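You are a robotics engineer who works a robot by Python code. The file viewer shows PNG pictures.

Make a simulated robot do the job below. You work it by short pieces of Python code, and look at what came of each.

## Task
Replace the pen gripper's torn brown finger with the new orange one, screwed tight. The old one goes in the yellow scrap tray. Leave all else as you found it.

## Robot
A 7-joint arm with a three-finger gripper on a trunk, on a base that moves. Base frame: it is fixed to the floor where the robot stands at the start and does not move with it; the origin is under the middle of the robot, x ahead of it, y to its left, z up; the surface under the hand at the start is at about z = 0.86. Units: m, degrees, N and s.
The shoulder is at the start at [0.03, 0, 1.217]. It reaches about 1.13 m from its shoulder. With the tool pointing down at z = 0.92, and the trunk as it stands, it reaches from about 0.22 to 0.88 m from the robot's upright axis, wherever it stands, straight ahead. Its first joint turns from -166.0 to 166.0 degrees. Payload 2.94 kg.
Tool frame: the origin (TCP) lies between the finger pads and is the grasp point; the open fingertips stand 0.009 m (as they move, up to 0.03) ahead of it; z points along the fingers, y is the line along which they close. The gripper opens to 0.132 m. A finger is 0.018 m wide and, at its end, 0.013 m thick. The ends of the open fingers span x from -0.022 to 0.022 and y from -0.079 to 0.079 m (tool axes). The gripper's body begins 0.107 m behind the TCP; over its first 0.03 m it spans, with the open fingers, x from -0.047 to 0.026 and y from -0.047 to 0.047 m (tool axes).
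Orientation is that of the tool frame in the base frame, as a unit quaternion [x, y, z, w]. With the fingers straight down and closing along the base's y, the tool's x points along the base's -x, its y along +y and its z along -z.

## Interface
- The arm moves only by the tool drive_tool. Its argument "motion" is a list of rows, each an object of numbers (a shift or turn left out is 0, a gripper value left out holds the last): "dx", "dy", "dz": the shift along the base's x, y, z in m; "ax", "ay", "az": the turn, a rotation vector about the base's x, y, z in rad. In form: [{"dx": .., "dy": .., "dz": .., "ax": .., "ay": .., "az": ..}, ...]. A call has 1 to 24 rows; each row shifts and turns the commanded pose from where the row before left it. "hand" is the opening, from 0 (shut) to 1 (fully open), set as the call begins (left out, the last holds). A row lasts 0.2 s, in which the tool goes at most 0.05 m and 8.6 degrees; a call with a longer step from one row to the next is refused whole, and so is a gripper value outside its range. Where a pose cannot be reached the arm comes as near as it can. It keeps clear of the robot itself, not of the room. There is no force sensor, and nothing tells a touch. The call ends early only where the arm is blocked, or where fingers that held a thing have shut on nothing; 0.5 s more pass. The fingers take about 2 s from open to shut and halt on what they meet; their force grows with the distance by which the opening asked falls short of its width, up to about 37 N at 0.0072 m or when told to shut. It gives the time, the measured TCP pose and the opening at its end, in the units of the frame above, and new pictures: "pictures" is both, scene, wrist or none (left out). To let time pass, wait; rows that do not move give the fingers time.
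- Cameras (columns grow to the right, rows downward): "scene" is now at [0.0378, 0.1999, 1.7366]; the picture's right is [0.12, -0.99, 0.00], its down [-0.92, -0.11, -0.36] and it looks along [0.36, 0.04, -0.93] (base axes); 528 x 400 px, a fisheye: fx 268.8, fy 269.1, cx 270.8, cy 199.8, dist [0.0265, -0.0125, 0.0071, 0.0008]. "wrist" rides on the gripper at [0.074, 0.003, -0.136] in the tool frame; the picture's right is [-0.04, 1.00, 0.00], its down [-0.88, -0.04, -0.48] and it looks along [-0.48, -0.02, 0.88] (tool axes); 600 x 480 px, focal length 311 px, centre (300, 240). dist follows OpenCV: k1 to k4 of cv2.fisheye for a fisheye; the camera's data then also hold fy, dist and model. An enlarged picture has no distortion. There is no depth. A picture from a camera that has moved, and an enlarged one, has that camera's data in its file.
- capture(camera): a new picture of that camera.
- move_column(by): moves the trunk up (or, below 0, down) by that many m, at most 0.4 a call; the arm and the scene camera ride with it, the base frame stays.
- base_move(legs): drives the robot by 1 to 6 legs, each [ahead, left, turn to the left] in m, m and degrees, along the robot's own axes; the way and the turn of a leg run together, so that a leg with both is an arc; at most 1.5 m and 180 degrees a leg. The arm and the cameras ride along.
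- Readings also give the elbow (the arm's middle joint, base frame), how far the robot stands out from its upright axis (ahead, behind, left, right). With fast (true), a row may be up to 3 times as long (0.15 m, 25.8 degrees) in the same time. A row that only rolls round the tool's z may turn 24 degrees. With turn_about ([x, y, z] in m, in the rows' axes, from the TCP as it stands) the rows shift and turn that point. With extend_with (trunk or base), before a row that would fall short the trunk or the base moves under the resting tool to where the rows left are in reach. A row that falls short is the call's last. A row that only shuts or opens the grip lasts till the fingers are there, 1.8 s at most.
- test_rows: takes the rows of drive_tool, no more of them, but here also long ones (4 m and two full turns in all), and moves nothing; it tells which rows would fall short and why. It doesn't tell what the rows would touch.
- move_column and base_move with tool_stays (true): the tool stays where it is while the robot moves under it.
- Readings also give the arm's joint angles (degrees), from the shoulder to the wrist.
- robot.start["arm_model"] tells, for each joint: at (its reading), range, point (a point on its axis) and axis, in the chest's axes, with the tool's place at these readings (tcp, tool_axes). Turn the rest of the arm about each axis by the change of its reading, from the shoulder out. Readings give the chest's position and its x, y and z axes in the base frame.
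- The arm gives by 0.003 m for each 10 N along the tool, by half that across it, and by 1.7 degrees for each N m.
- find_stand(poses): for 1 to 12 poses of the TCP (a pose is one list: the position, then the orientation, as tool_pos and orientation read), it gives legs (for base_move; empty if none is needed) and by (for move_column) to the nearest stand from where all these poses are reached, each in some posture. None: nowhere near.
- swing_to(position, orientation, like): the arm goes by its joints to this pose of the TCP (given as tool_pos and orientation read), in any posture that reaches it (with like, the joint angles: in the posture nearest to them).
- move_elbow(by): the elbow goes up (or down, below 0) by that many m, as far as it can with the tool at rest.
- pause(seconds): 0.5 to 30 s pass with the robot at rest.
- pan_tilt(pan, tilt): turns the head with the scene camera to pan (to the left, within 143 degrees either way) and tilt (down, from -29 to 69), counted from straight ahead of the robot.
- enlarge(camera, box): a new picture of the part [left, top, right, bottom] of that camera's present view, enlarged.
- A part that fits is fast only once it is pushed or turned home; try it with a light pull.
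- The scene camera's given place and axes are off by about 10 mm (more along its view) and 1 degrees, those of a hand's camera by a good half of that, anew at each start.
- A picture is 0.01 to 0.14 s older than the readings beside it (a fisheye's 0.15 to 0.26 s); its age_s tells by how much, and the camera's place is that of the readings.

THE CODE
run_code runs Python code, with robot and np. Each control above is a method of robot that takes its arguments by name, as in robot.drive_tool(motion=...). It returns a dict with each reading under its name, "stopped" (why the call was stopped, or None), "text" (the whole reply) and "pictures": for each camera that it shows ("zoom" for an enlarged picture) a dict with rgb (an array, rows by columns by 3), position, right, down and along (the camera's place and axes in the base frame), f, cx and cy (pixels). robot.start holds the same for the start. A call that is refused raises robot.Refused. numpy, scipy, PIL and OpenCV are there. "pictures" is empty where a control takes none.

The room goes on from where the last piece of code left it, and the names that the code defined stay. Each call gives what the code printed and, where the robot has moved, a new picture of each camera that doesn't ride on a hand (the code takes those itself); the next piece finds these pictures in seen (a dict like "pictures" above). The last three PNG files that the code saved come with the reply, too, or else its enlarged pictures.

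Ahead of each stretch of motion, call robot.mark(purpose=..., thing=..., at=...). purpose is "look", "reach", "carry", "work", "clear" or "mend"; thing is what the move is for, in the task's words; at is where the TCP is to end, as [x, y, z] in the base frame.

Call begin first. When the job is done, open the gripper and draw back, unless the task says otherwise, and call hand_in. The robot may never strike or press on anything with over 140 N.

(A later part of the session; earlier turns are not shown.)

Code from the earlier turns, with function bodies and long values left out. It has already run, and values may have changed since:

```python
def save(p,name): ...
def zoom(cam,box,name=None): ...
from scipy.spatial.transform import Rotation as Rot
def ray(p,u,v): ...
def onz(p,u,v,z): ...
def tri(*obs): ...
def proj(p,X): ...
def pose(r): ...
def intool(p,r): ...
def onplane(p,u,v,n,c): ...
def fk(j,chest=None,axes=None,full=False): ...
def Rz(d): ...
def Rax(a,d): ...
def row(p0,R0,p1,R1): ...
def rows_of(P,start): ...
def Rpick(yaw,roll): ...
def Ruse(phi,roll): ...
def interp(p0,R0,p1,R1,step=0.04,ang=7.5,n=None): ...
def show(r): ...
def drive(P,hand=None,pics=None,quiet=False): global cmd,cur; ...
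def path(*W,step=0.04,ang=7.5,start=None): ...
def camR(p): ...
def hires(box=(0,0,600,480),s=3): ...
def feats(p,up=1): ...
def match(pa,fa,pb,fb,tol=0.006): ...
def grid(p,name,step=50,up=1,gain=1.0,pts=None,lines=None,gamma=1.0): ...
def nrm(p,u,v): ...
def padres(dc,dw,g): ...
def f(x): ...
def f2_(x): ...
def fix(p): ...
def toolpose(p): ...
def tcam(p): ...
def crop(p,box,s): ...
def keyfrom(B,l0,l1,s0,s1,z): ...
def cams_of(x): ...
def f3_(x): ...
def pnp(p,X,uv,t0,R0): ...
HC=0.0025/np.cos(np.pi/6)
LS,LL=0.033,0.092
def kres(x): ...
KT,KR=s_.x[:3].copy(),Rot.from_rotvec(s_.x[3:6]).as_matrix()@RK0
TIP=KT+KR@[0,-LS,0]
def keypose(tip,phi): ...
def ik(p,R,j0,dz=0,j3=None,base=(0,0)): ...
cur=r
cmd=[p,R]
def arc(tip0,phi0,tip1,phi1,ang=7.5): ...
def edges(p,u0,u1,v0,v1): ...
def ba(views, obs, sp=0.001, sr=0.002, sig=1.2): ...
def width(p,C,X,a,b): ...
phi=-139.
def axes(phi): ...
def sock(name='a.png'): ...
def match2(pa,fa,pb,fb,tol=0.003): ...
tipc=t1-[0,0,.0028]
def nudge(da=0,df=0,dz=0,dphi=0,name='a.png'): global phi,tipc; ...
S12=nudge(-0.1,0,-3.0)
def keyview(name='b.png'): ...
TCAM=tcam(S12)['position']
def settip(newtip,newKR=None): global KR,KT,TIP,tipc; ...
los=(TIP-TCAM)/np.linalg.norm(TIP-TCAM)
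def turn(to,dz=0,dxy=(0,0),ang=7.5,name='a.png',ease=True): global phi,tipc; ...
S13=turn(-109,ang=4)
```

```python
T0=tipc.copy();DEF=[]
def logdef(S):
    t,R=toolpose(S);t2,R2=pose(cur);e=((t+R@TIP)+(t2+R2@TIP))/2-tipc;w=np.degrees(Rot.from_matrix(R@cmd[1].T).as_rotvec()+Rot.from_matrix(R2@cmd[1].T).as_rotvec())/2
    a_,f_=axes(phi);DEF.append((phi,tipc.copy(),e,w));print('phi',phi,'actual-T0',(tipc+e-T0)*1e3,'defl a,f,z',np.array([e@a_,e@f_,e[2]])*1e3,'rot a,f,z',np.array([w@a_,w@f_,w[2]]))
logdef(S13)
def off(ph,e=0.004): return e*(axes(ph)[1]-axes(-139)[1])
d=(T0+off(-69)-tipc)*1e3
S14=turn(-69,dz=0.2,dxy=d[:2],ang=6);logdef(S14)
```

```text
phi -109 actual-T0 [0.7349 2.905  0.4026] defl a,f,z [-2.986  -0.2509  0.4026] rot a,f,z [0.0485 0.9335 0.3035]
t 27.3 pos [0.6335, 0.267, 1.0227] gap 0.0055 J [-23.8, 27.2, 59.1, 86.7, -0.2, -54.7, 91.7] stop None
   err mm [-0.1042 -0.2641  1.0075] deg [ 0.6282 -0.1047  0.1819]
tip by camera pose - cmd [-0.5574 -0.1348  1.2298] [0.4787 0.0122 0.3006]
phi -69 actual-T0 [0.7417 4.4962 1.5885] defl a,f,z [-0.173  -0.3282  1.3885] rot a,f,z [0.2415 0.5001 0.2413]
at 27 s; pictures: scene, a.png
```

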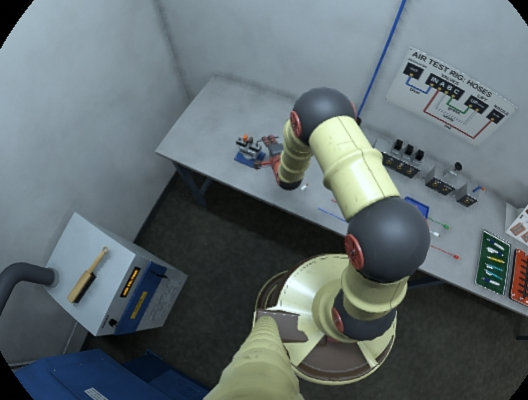

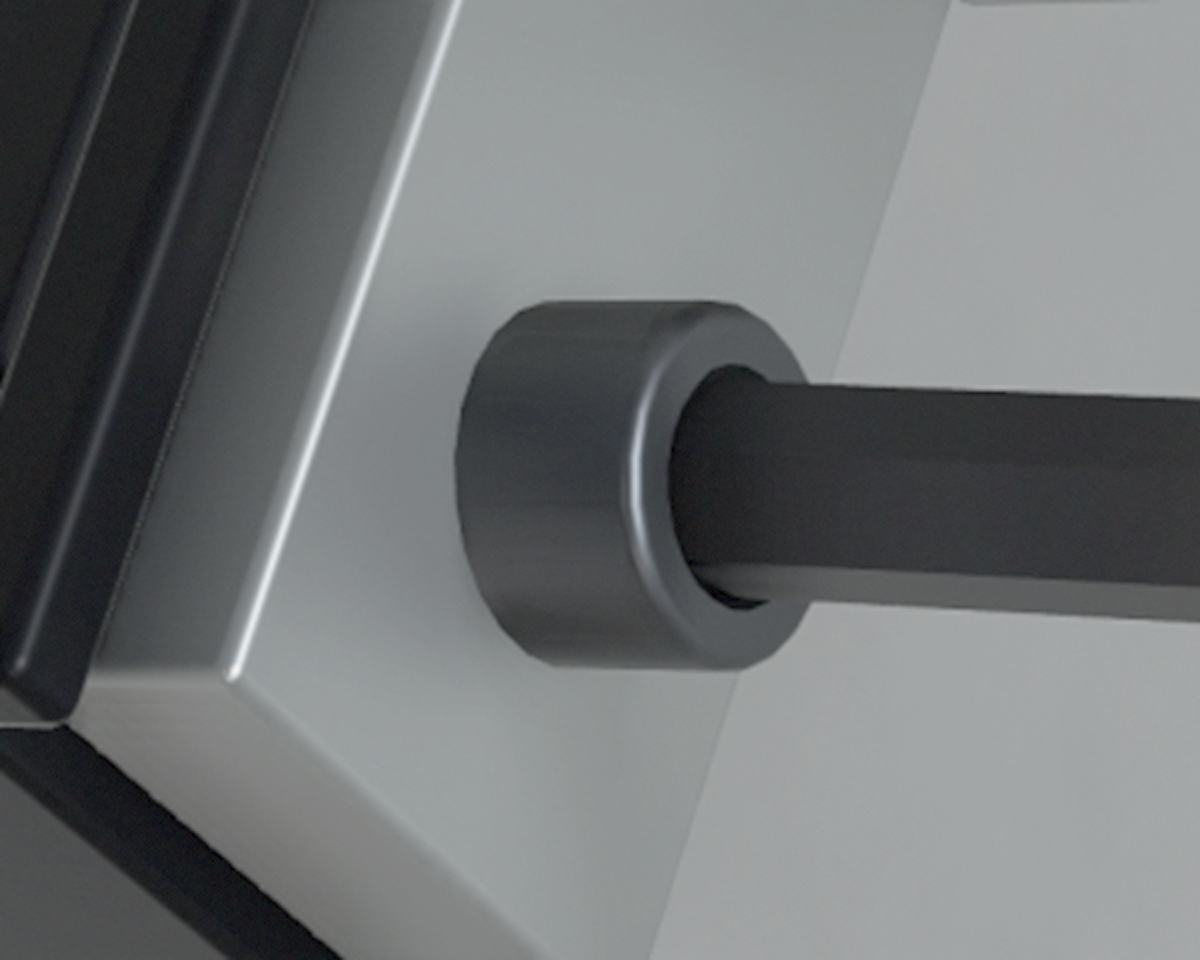

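```python
G14=hires([130,0,330,240],6);sc14=zoom('scene',[228,125,278,175],'b.png')
d=(T0+off(-24)-tipc)*1e3
S15=turn(-24,dz=0.8,dxy=d[:2]);logdef(S15);G15=hires([130,0,330,240],6)
e=DEF[-1][2]
d=(T0+off(21)+0.7*e*[1,1,0]-tipc)*1e3
S16=turn(21,dz=0.3,dxy=d[:2]);logdef(S16);G16=hires([130,0,330,240],6);grid(G16,'c.png',gamma=.7)
```

```text
t 29.2 pos [0.6663, 0.2812, 1.0227] gap 0.0055 J [-6.4, 41.0, 44.2, 75.7, -73.2, -54.1, 111.9] stop None
   err mm [-0.3482 -0.4295  0.2075] deg [ 0.2427  0.2767 -0.1499]
tip by camera pose - cmd [ 0.8576 -0.381   0.3226] [ 0.1422  0.1405 -0.0885]
phi -24 actual-T0 [-0.8003  6.4025  1.4203] defl a,f,z [ 0.29   -0.167   0.4203] rot a,f,z [ 0.091   0.2689 -0.1192]
t 31.2 pos [0.6815, 0.3147, 1.0231] gap 0.0055 J [-7.5, 67.8, 20.9, 48.6, -120.7, -78.8, 132.4] stop None
   err mm [ 1.506  -0.2637  0.3075] deg [-0.1912  0.062  -0.1148]
tip by camera pose - cmd [ 2.8917  0.2593 -0.8213] [-0.0957 -0.0256 -0.1985]
phi 21 actual-T0 [-1.7418  6.5371  1.0645] defl a,f,z [ 2.0238 -0.8054 -0.2355] rot a,f,z [-0.1274  0.0684 -0.1567]
at 31 s; pictures: scene, b.png, a.png, c.png
```

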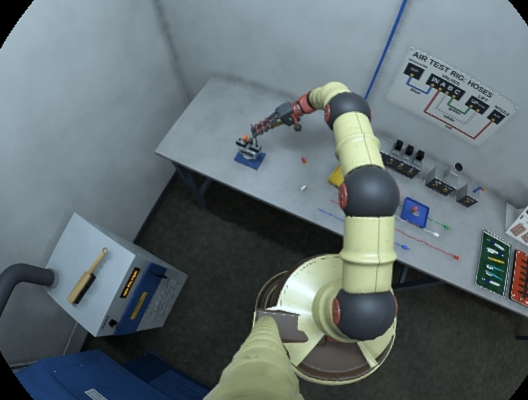

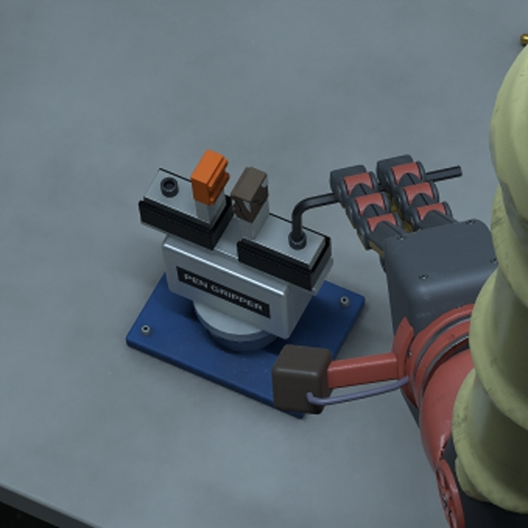

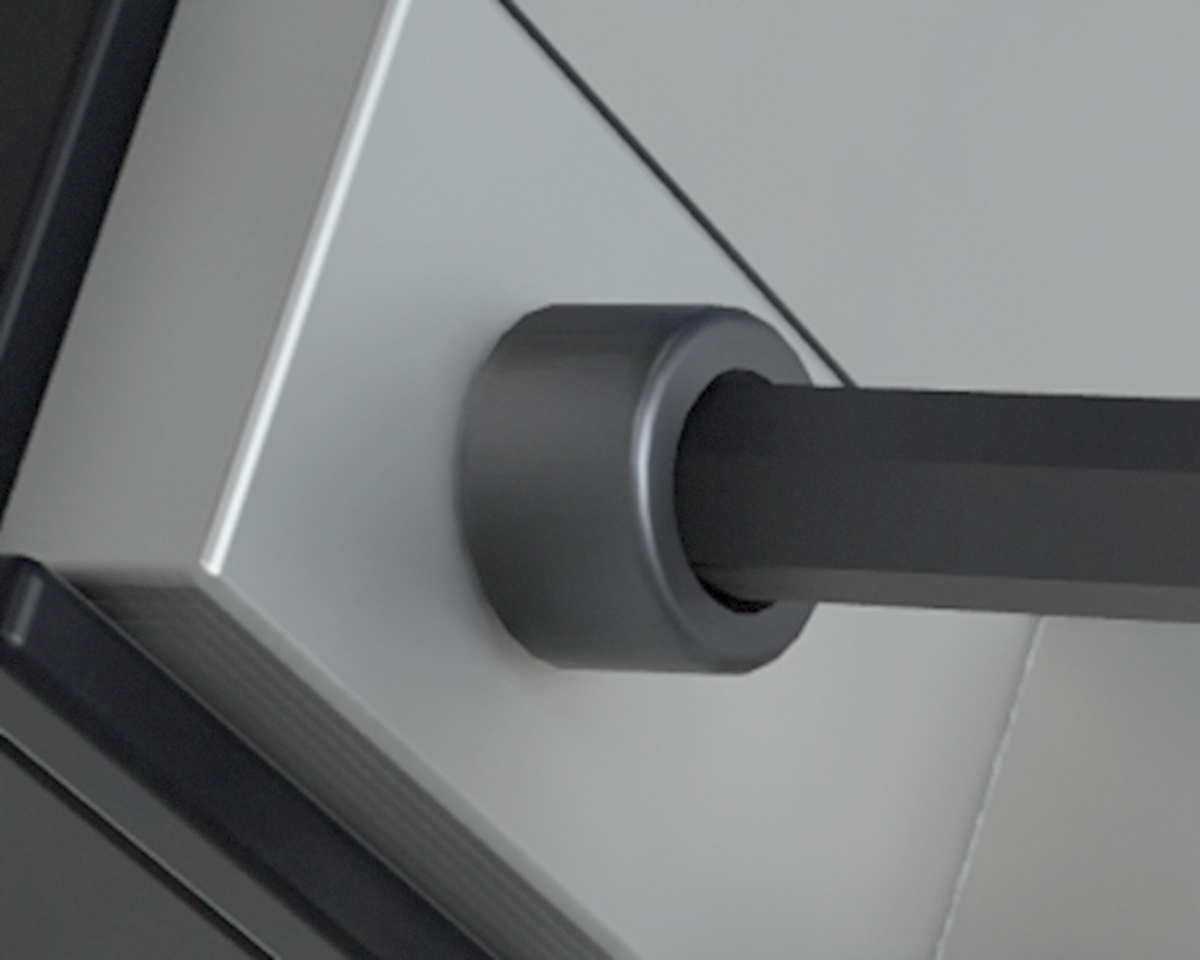

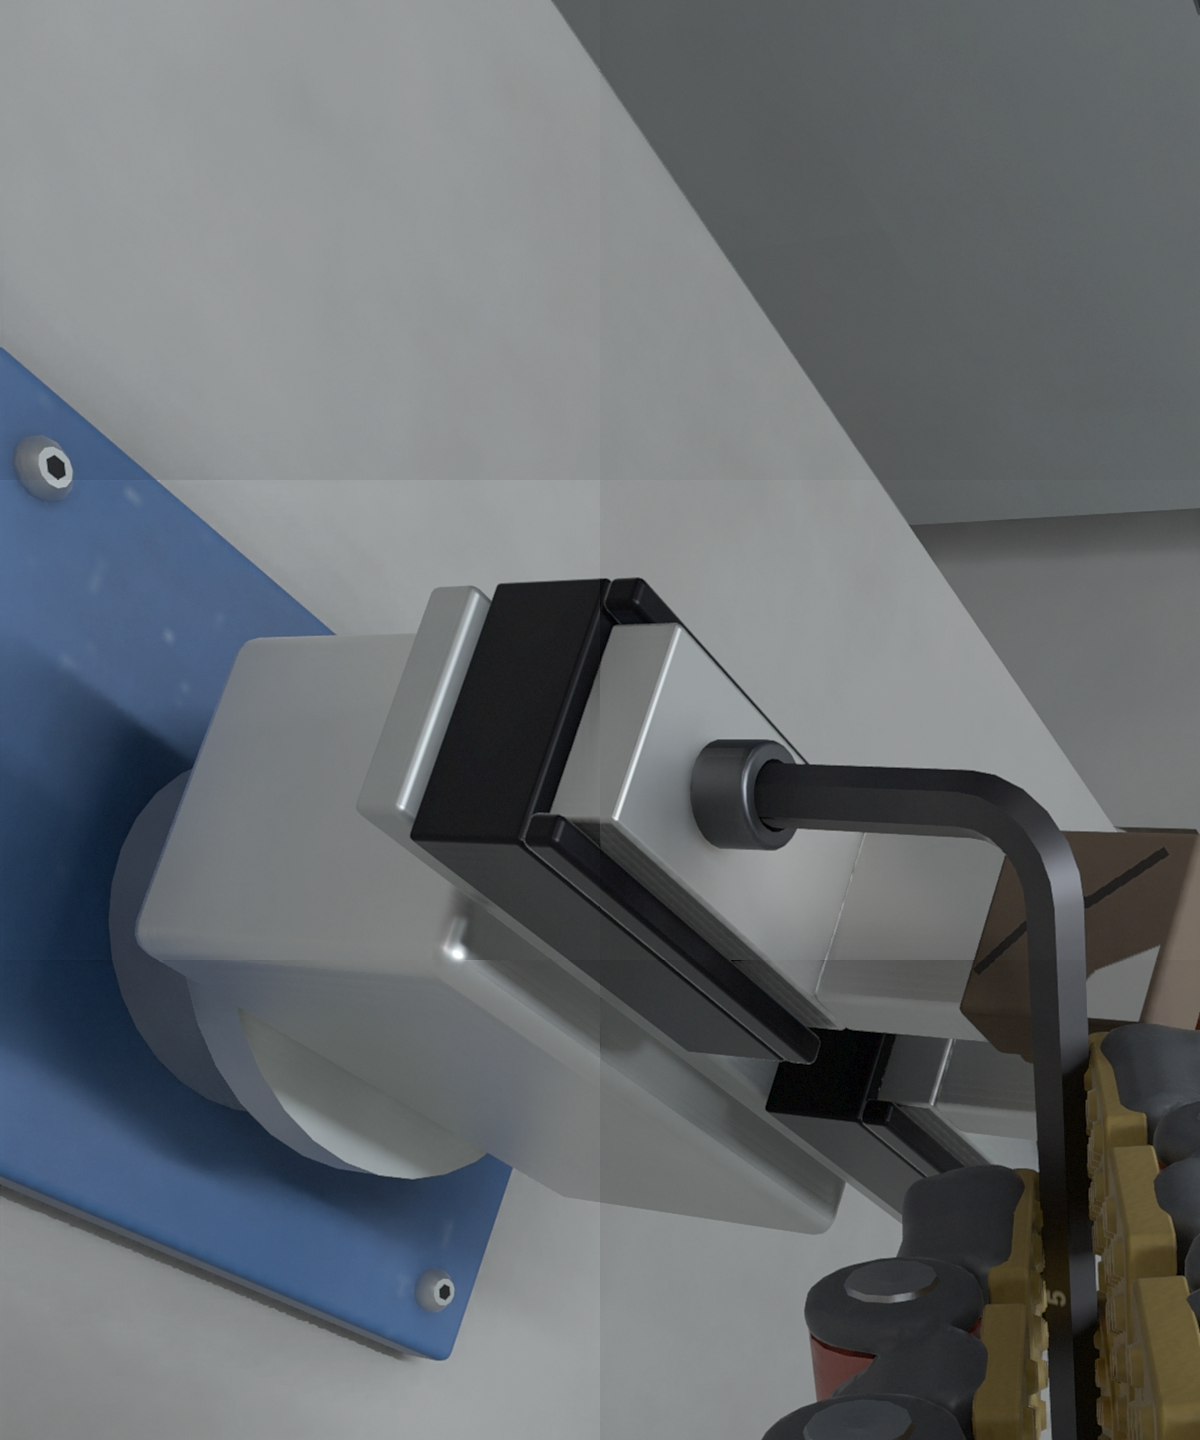

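```python
def eased(n):
    w=np.ones(n);w[0]=w[-1]=.33;w[1]=w[-2]=.67;return np.cumsum(w)/w.sum()
def swingback(to,tip_end,lift=0.008,ang=8.4):
    global tipc,phi
    P=[keypose(tipc+[0,0,lift*k],phi) for k in(.25,.6,1)];t0=tipc+[0,0,lift]-off(phi);t1=np.array(tip_end)-off(to)
    n=int(np.ceil(abs(to-phi)/ang))+2
    for k in eased(n):
        ph=phi+(to-phi)*k;P.append(keypose(t0+(t1-t0)*k+off(ph)+[0,0,0.002*np.sin(np.pi*k)],ph))
    tipc,phi=np.array(tip_end),to
    if len(P)>24: drive(P[:len(P)-24],quiet=True);P=P[len(P)-24:]
    drive(P)
print(tipc-T0)
robot.mark(purpose='work',thing='hex key (re-seat in the screw)',at=keypose(T0,-159)[0].tolist())
swingback(-160,T0+off(-160)+[0,0,0.0035+0.004])
S17=sock();logdef(S17);G17=hires([130,0,330,240],6)
```

```text
[-0.0039  0.0066  0.0013]
t 37.7 pos [0.5843, 0.3134, 1.0284] gap 0.0055 J [-48.8, 59.9, 26.6, 57.0, 127.4, -80.8, 58.6] stop None
   err mm [-1.4081 -0.9377 -0.5925] deg [ 0.015   0.1505 -0.0813]
phi -160 actual-T0 [-1.8291 -1.4734  6.3305] defl a,f,z [ 0.7892  0.4933 -1.1695] rot a,f,z [-0.1123 -0.122  -0.0743]
at 38 s; pictures: scene, a.png
```

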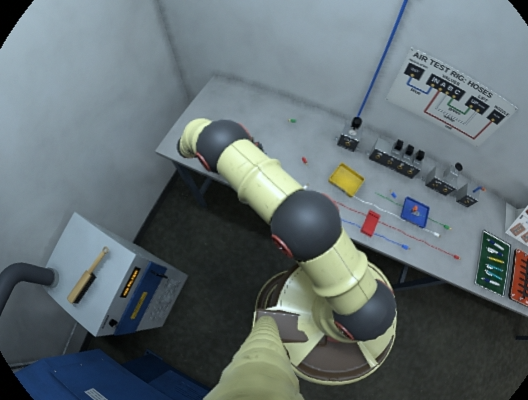

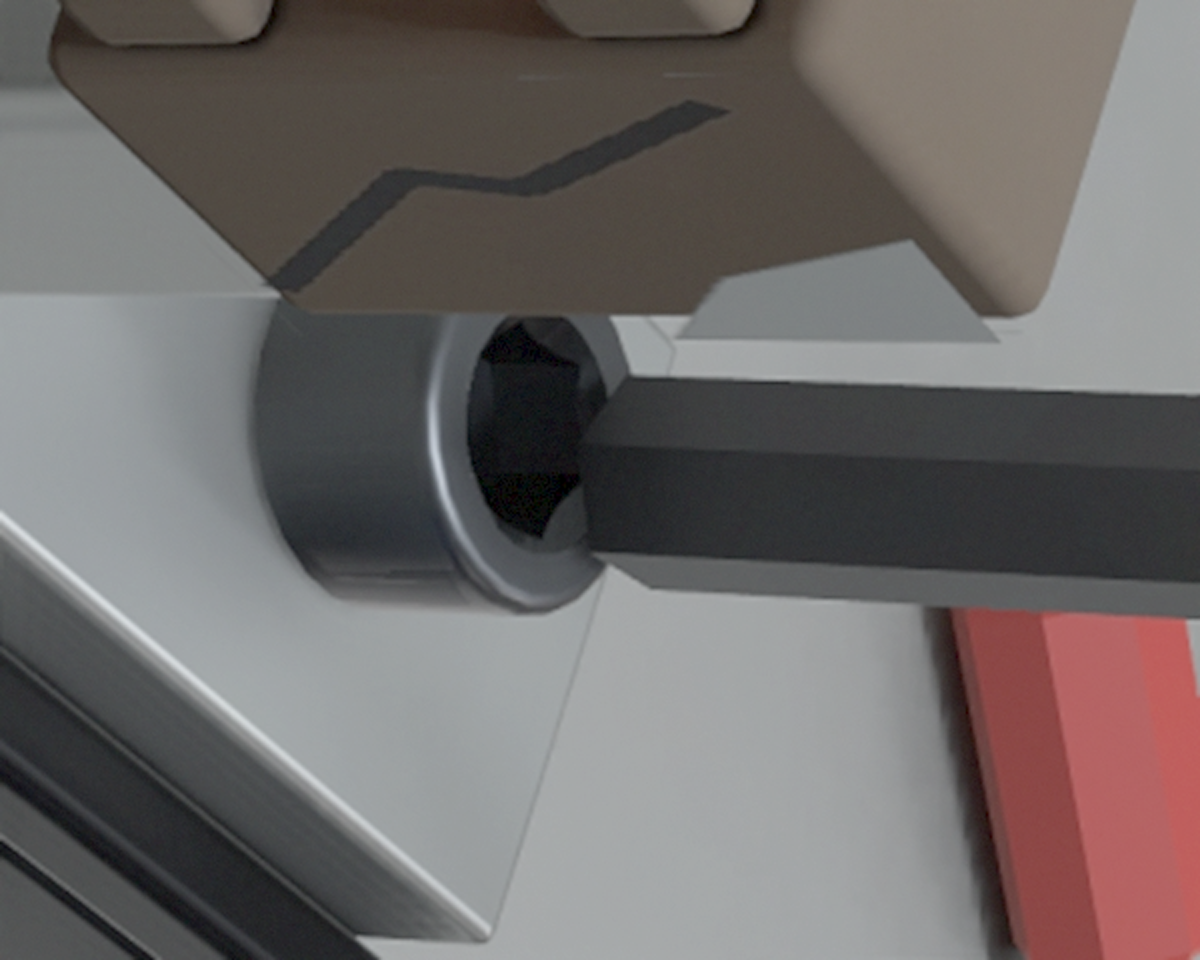

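```python
TIPG=KT+KR@[0,-LS,0]
def solve_off(S,suv,tuv,h):
    T=tcam(S);o,d=ray(T,tuv[0]/2,tuv[1]/2);tip=o+d*np.linalg.norm(TIPG-o);up=KR[:,1]
    X=onplane(T,suv[0]/2,suv[1]/2,up,tip@up-h*1e-3);return (X-tip)@KR[:,0]*1e3,-(X-tip)@KR[:,2]*1e3
for h in(2.7,3.3,3.8): print(h,solve_off(S17,(537,430),(641,483),h))
da,df=solve_off(S17,(537,430),(641,483),3.3)
S18=nudge(da,df,-5.5)
```

```text
2.7 (np.float64(-1.5132525735791094), np.float64(-0.9875923954069071))
3.3 (np.float64(-1.410912342469309), np.float64(-0.2285346489058779))
3.8 (np.float64(-1.3256288165444758), np.float64(0.4040134731783241))
t 38.9 pos [0.5873, 0.3159, 1.0266] gap 0.0055 J [-48.8, 61.0, 26.3, 56.0, 127.0, -81.3, 59.1] stop None
   err mm [0.3442 0.865  3.1075] deg [-0.1754 -0.726  -0.1435]
tipc [0.6354 0.3113 0.9797] -160
at 39 s; pictures: scene, a.png
```

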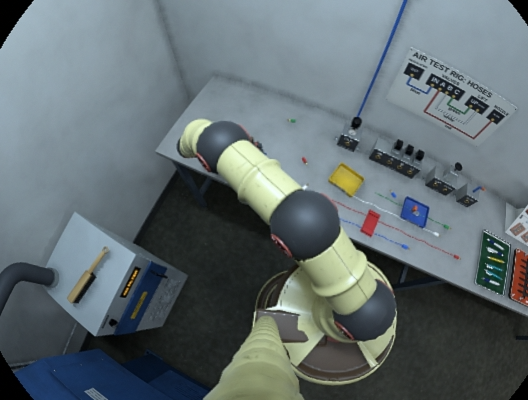

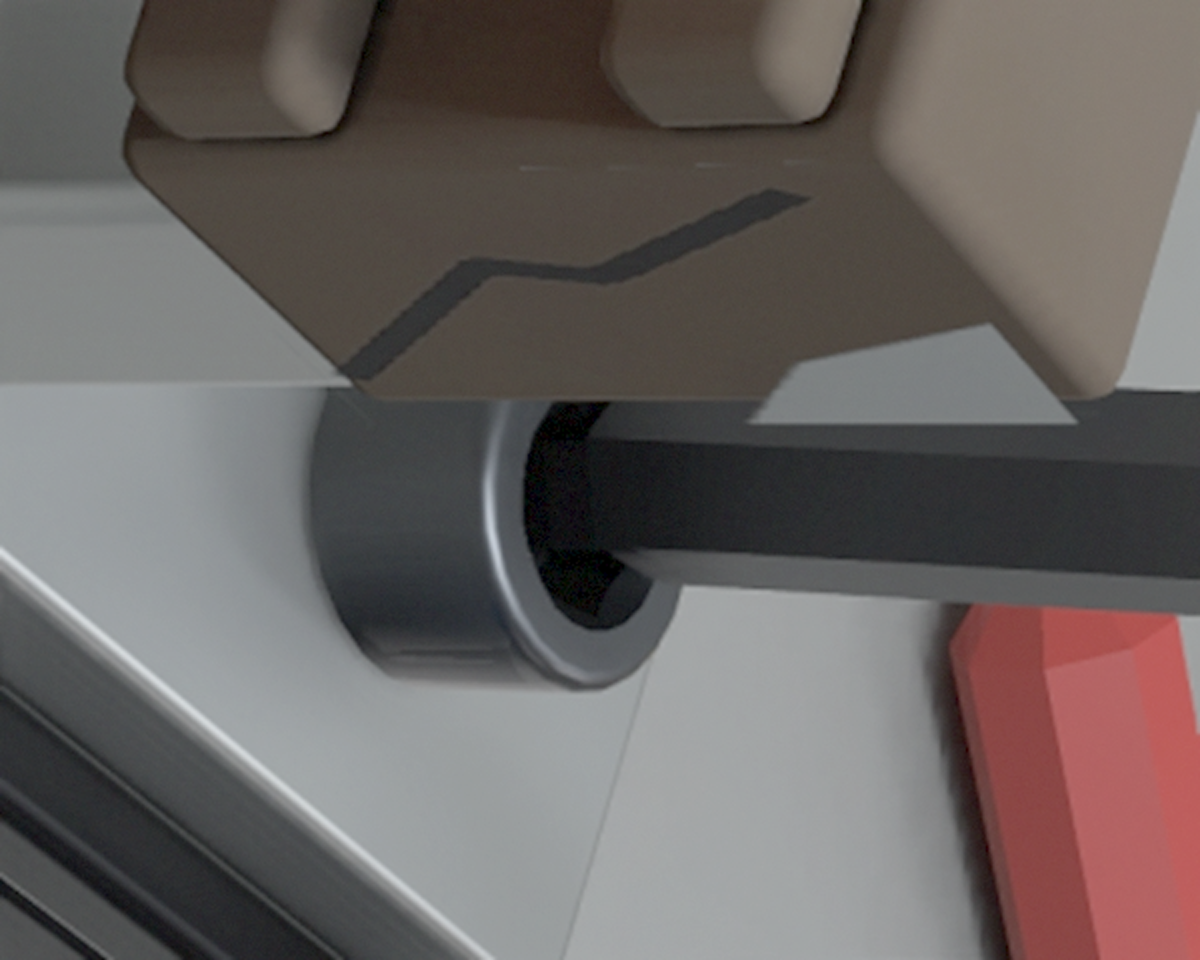

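```python
print(solve_off(S18,(593,509),(648,478),0))
a_,f_=axes(phi);t1=tipc+[0,0,.0042];t2=t1-f_*.0021;tipc=t2-[0,0,.0032]
drive([keypose(t,phi) for t in(t1,t2,t2,(t2+tipc)/2,tipc,tipc)]);S19=sock();logdef(S19);print(tipc-T0)
```

```text
(np.float64(0.47911126038582413), np.float64(-2.6580826756733003))
t 40.4 pos [0.5854, 0.3162, 1.0234] gap 0.0055 J [-48.8, 61.0, 26.2, 56.0, 127.5, -81.0, 58.2] stop None
   err mm [-0.8375 -0.8083 -1.0925] deg [-0.0754  0.0922  0.0608]
phi -160 actual-T0 [-1.5298  1.5294  2.2416] defl a,f,z [ 0.8919  0.1025 -0.7584] rot a,f,z [-0.0322 -0.1469  0.0058]
[-0.0007  0.0019  0.003 ]
at 40 s; pictures: scene, a.png
```

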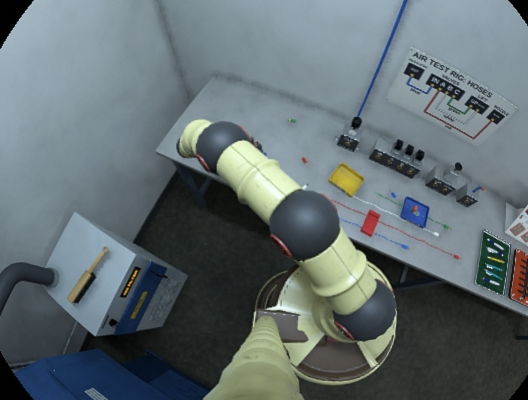

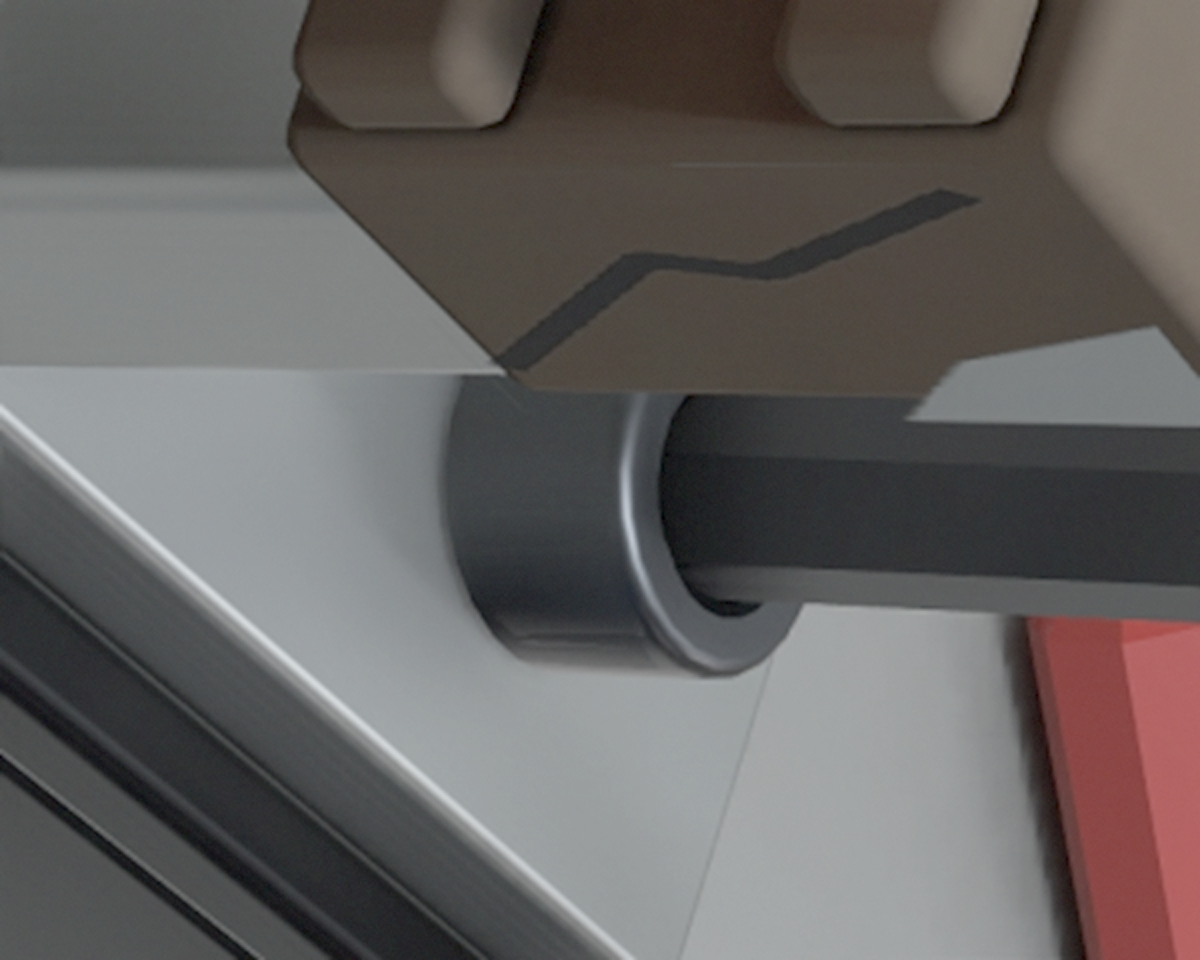

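```python
C0=T0+np.array([-1.7,4.2,0])*1e-3
def off(ph): return 0.0026*axes(ph)[1]+np.array([0,0,np.interp(ph,[-160,-100,21],[.0008,.0002,0])])
def stroke(to,rise,ang=8.4,press=0.0,name='b.png'):
    global tipc,phi
    P=[]
    if press: tipc=tipc-[0,0,press*1e-3];P.append(keypose(tipc,phi))
    t0=tipc-off(phi);n=int(np.ceil(abs(to-phi)/ang))+2
    for k in eased(n):
        ph=phi+(to-phi)*k;P.append(keypose(t0+off(ph)+[0,0,rise*1e-3*k],ph))
    tipc,phi=t0+off(to)+[0,0,rise*1e-3],to
    if len(P)>24: drive(P[:len(P)-24],quiet=True);P=P[len(P)-24:]
    drive(P);S=sock(name);logdef(S);return S
INS=tipc.copy()
robot.mark(purpose='work',thing='screw of the brown finger (unscrew)',at=keypose(tipc,20)[0].tolist())
S20=stroke(20,0.0)
robot.mark(purpose='work',thing='hex key (re-seat in the screw)',at=keypose(INS,-160)[0].tolist())
swingback(-160,INS+[0,0,.0065]);S21=sock();logdef(S21);G21=hires([130,0,330,240],6)
```

```text
t 45.7 pos [0.6817, 0.3131, 1.0226] gap 0.0055 J [-7.3, 67.6, 20.8, 49.2, -120.2, -78.2, 132.8] stop None
   err mm [ 0.3497 -1.2709 -1.0942] deg [-0.211   0.5504 -0.2017]
phi 20 actual-T0 [-1.9759  5.4948  1.8392] defl a,f,z [ 0.0451 -1.4236 -0.3625] rot a,f,z [-0.064   0.5511 -0.2454]
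t 52.0 pos [0.5849, 0.3183, 1.0294] gap 0.0055 J [-49.0, 59.4, 28.2, 55.0, 127.6, -81.6, 58.2] stop None
   err mm [-1.3375  1.2917 -1.5925] deg [-0.2058 -0.0521 -0.1265]
phi -160 actual-T0 [-1.9353  2.9069  8.478 ] defl a,f,z [ 0.8018 -1.3307 -1.022 ] rot a,f,z [ 0.1852  0.0166 -0.1545]
at 52 s; pictures: scene, b.png, a.png
```

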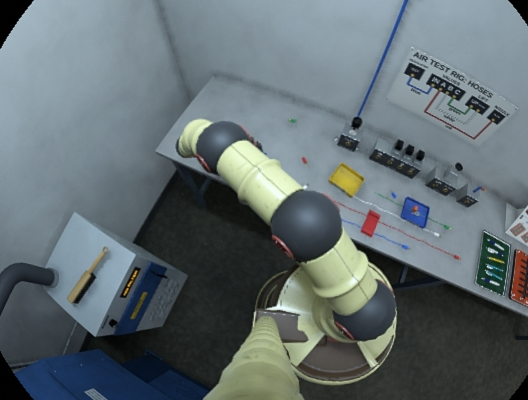

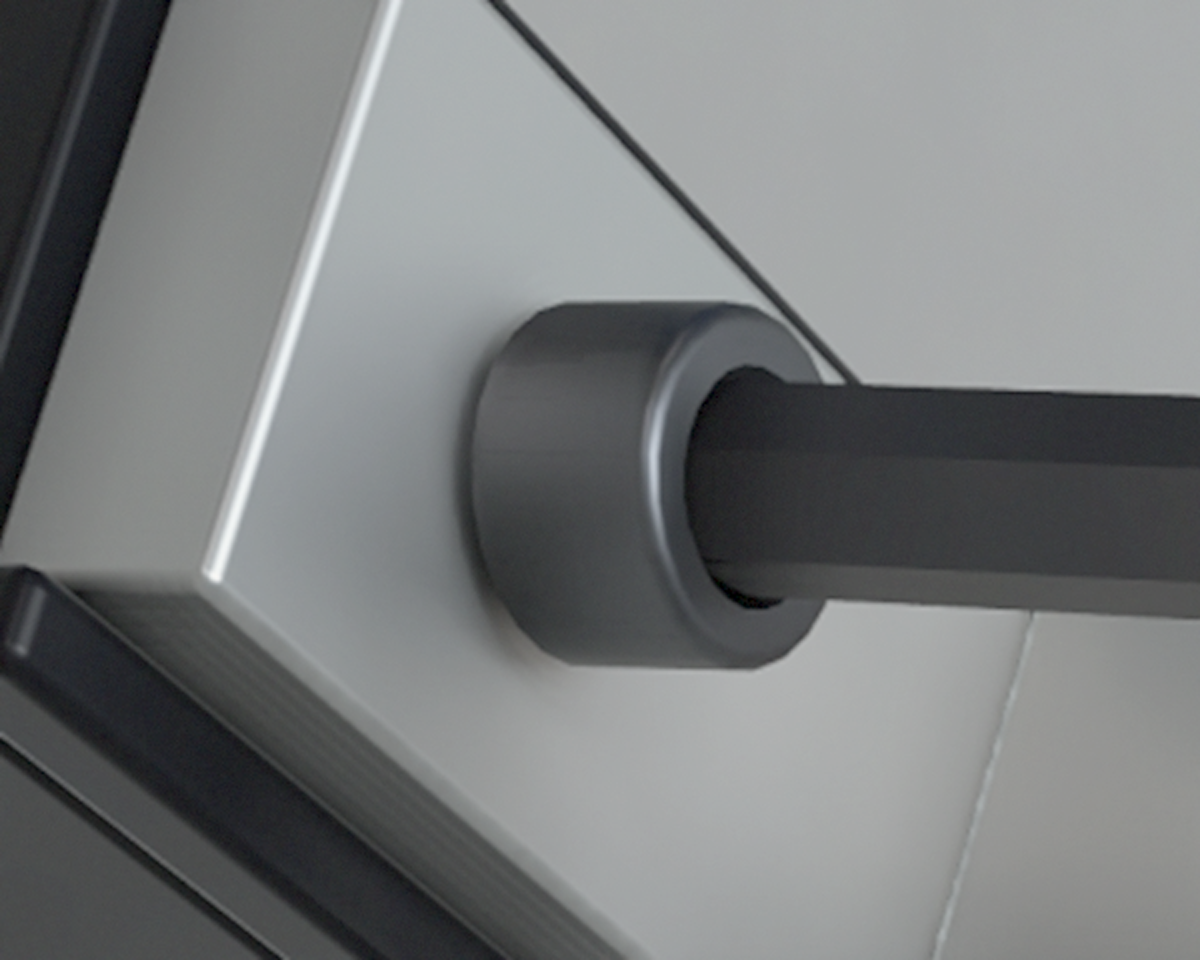

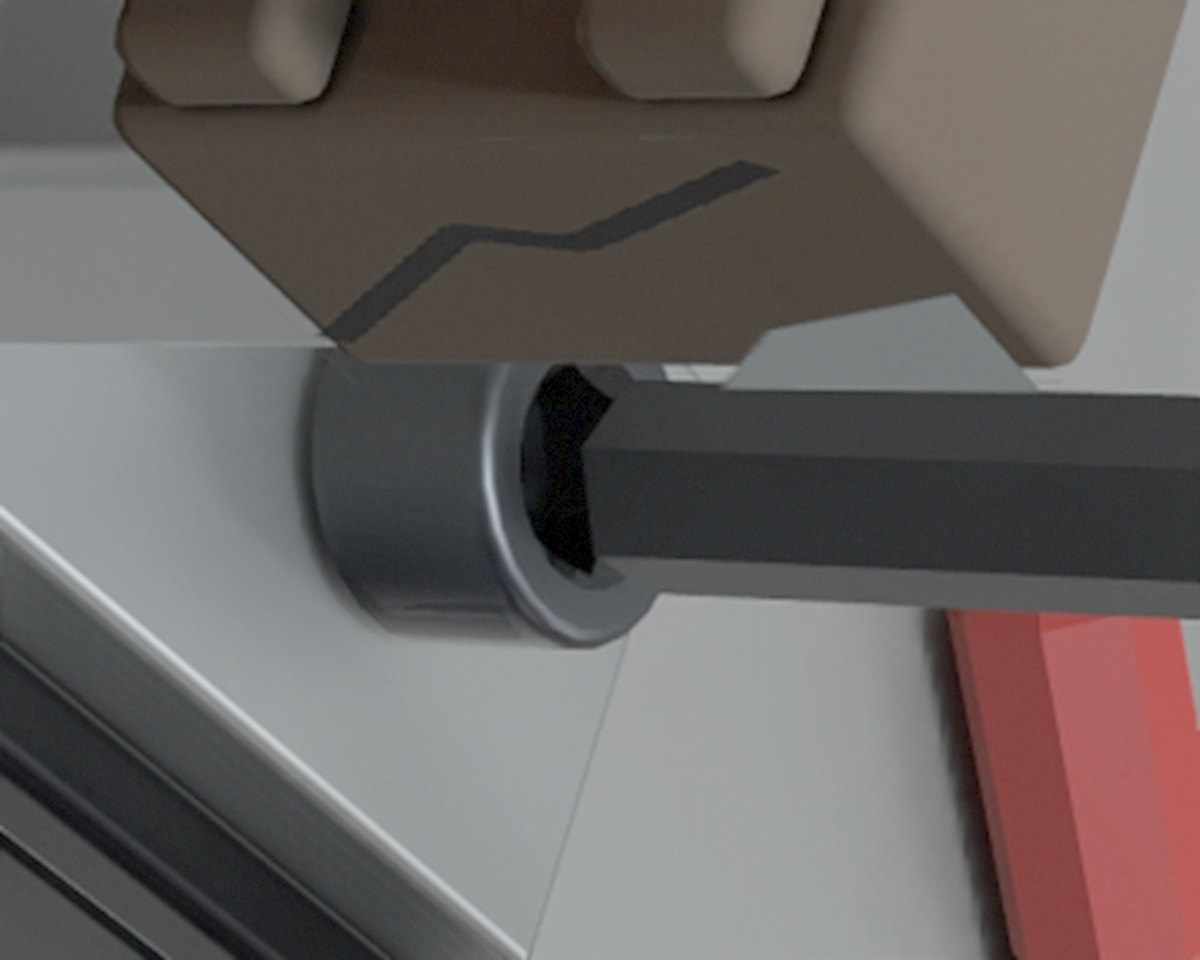

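```python
grid(G21,'a.png',gamma=.7);grid(G14,'b.png',gamma=.7);grid(G15,'c.png',gamma=.7)
print(cur['text'])
```

```text
time: 52.0
tool_pos: [0.5849, 0.3183, 1.0294]
orientation: [0.845, 0.159, 0.103, 0.5]
finger_gap: 0.0055
joint angles: [-49.0, 59.4, 28.2, 55.0, 127.6, -81.6, 58.2]
elbow: [0.3052, 0.312, 1.4625]
joints allow a turn about the tool's z of: [120.0, -230.0]
trunk travel left (down, up): [-0.45, 0.09]
robot x, y, heading: [0.0004, 0.001, -0.1]
stands out: [0.621, 0.296, 0.593, 0.27]
chest position: [0.0081, 0.0061, 1.3849]
chest axes: [[1.0, 0.0, -0.005], [0.0, 1.0, -0.0054], [0.005, 0.0054, 1.0]]
head pan, tilt: [6.9, 68.4]
at 52 s; pictures: a.png, b.png, c.png
```

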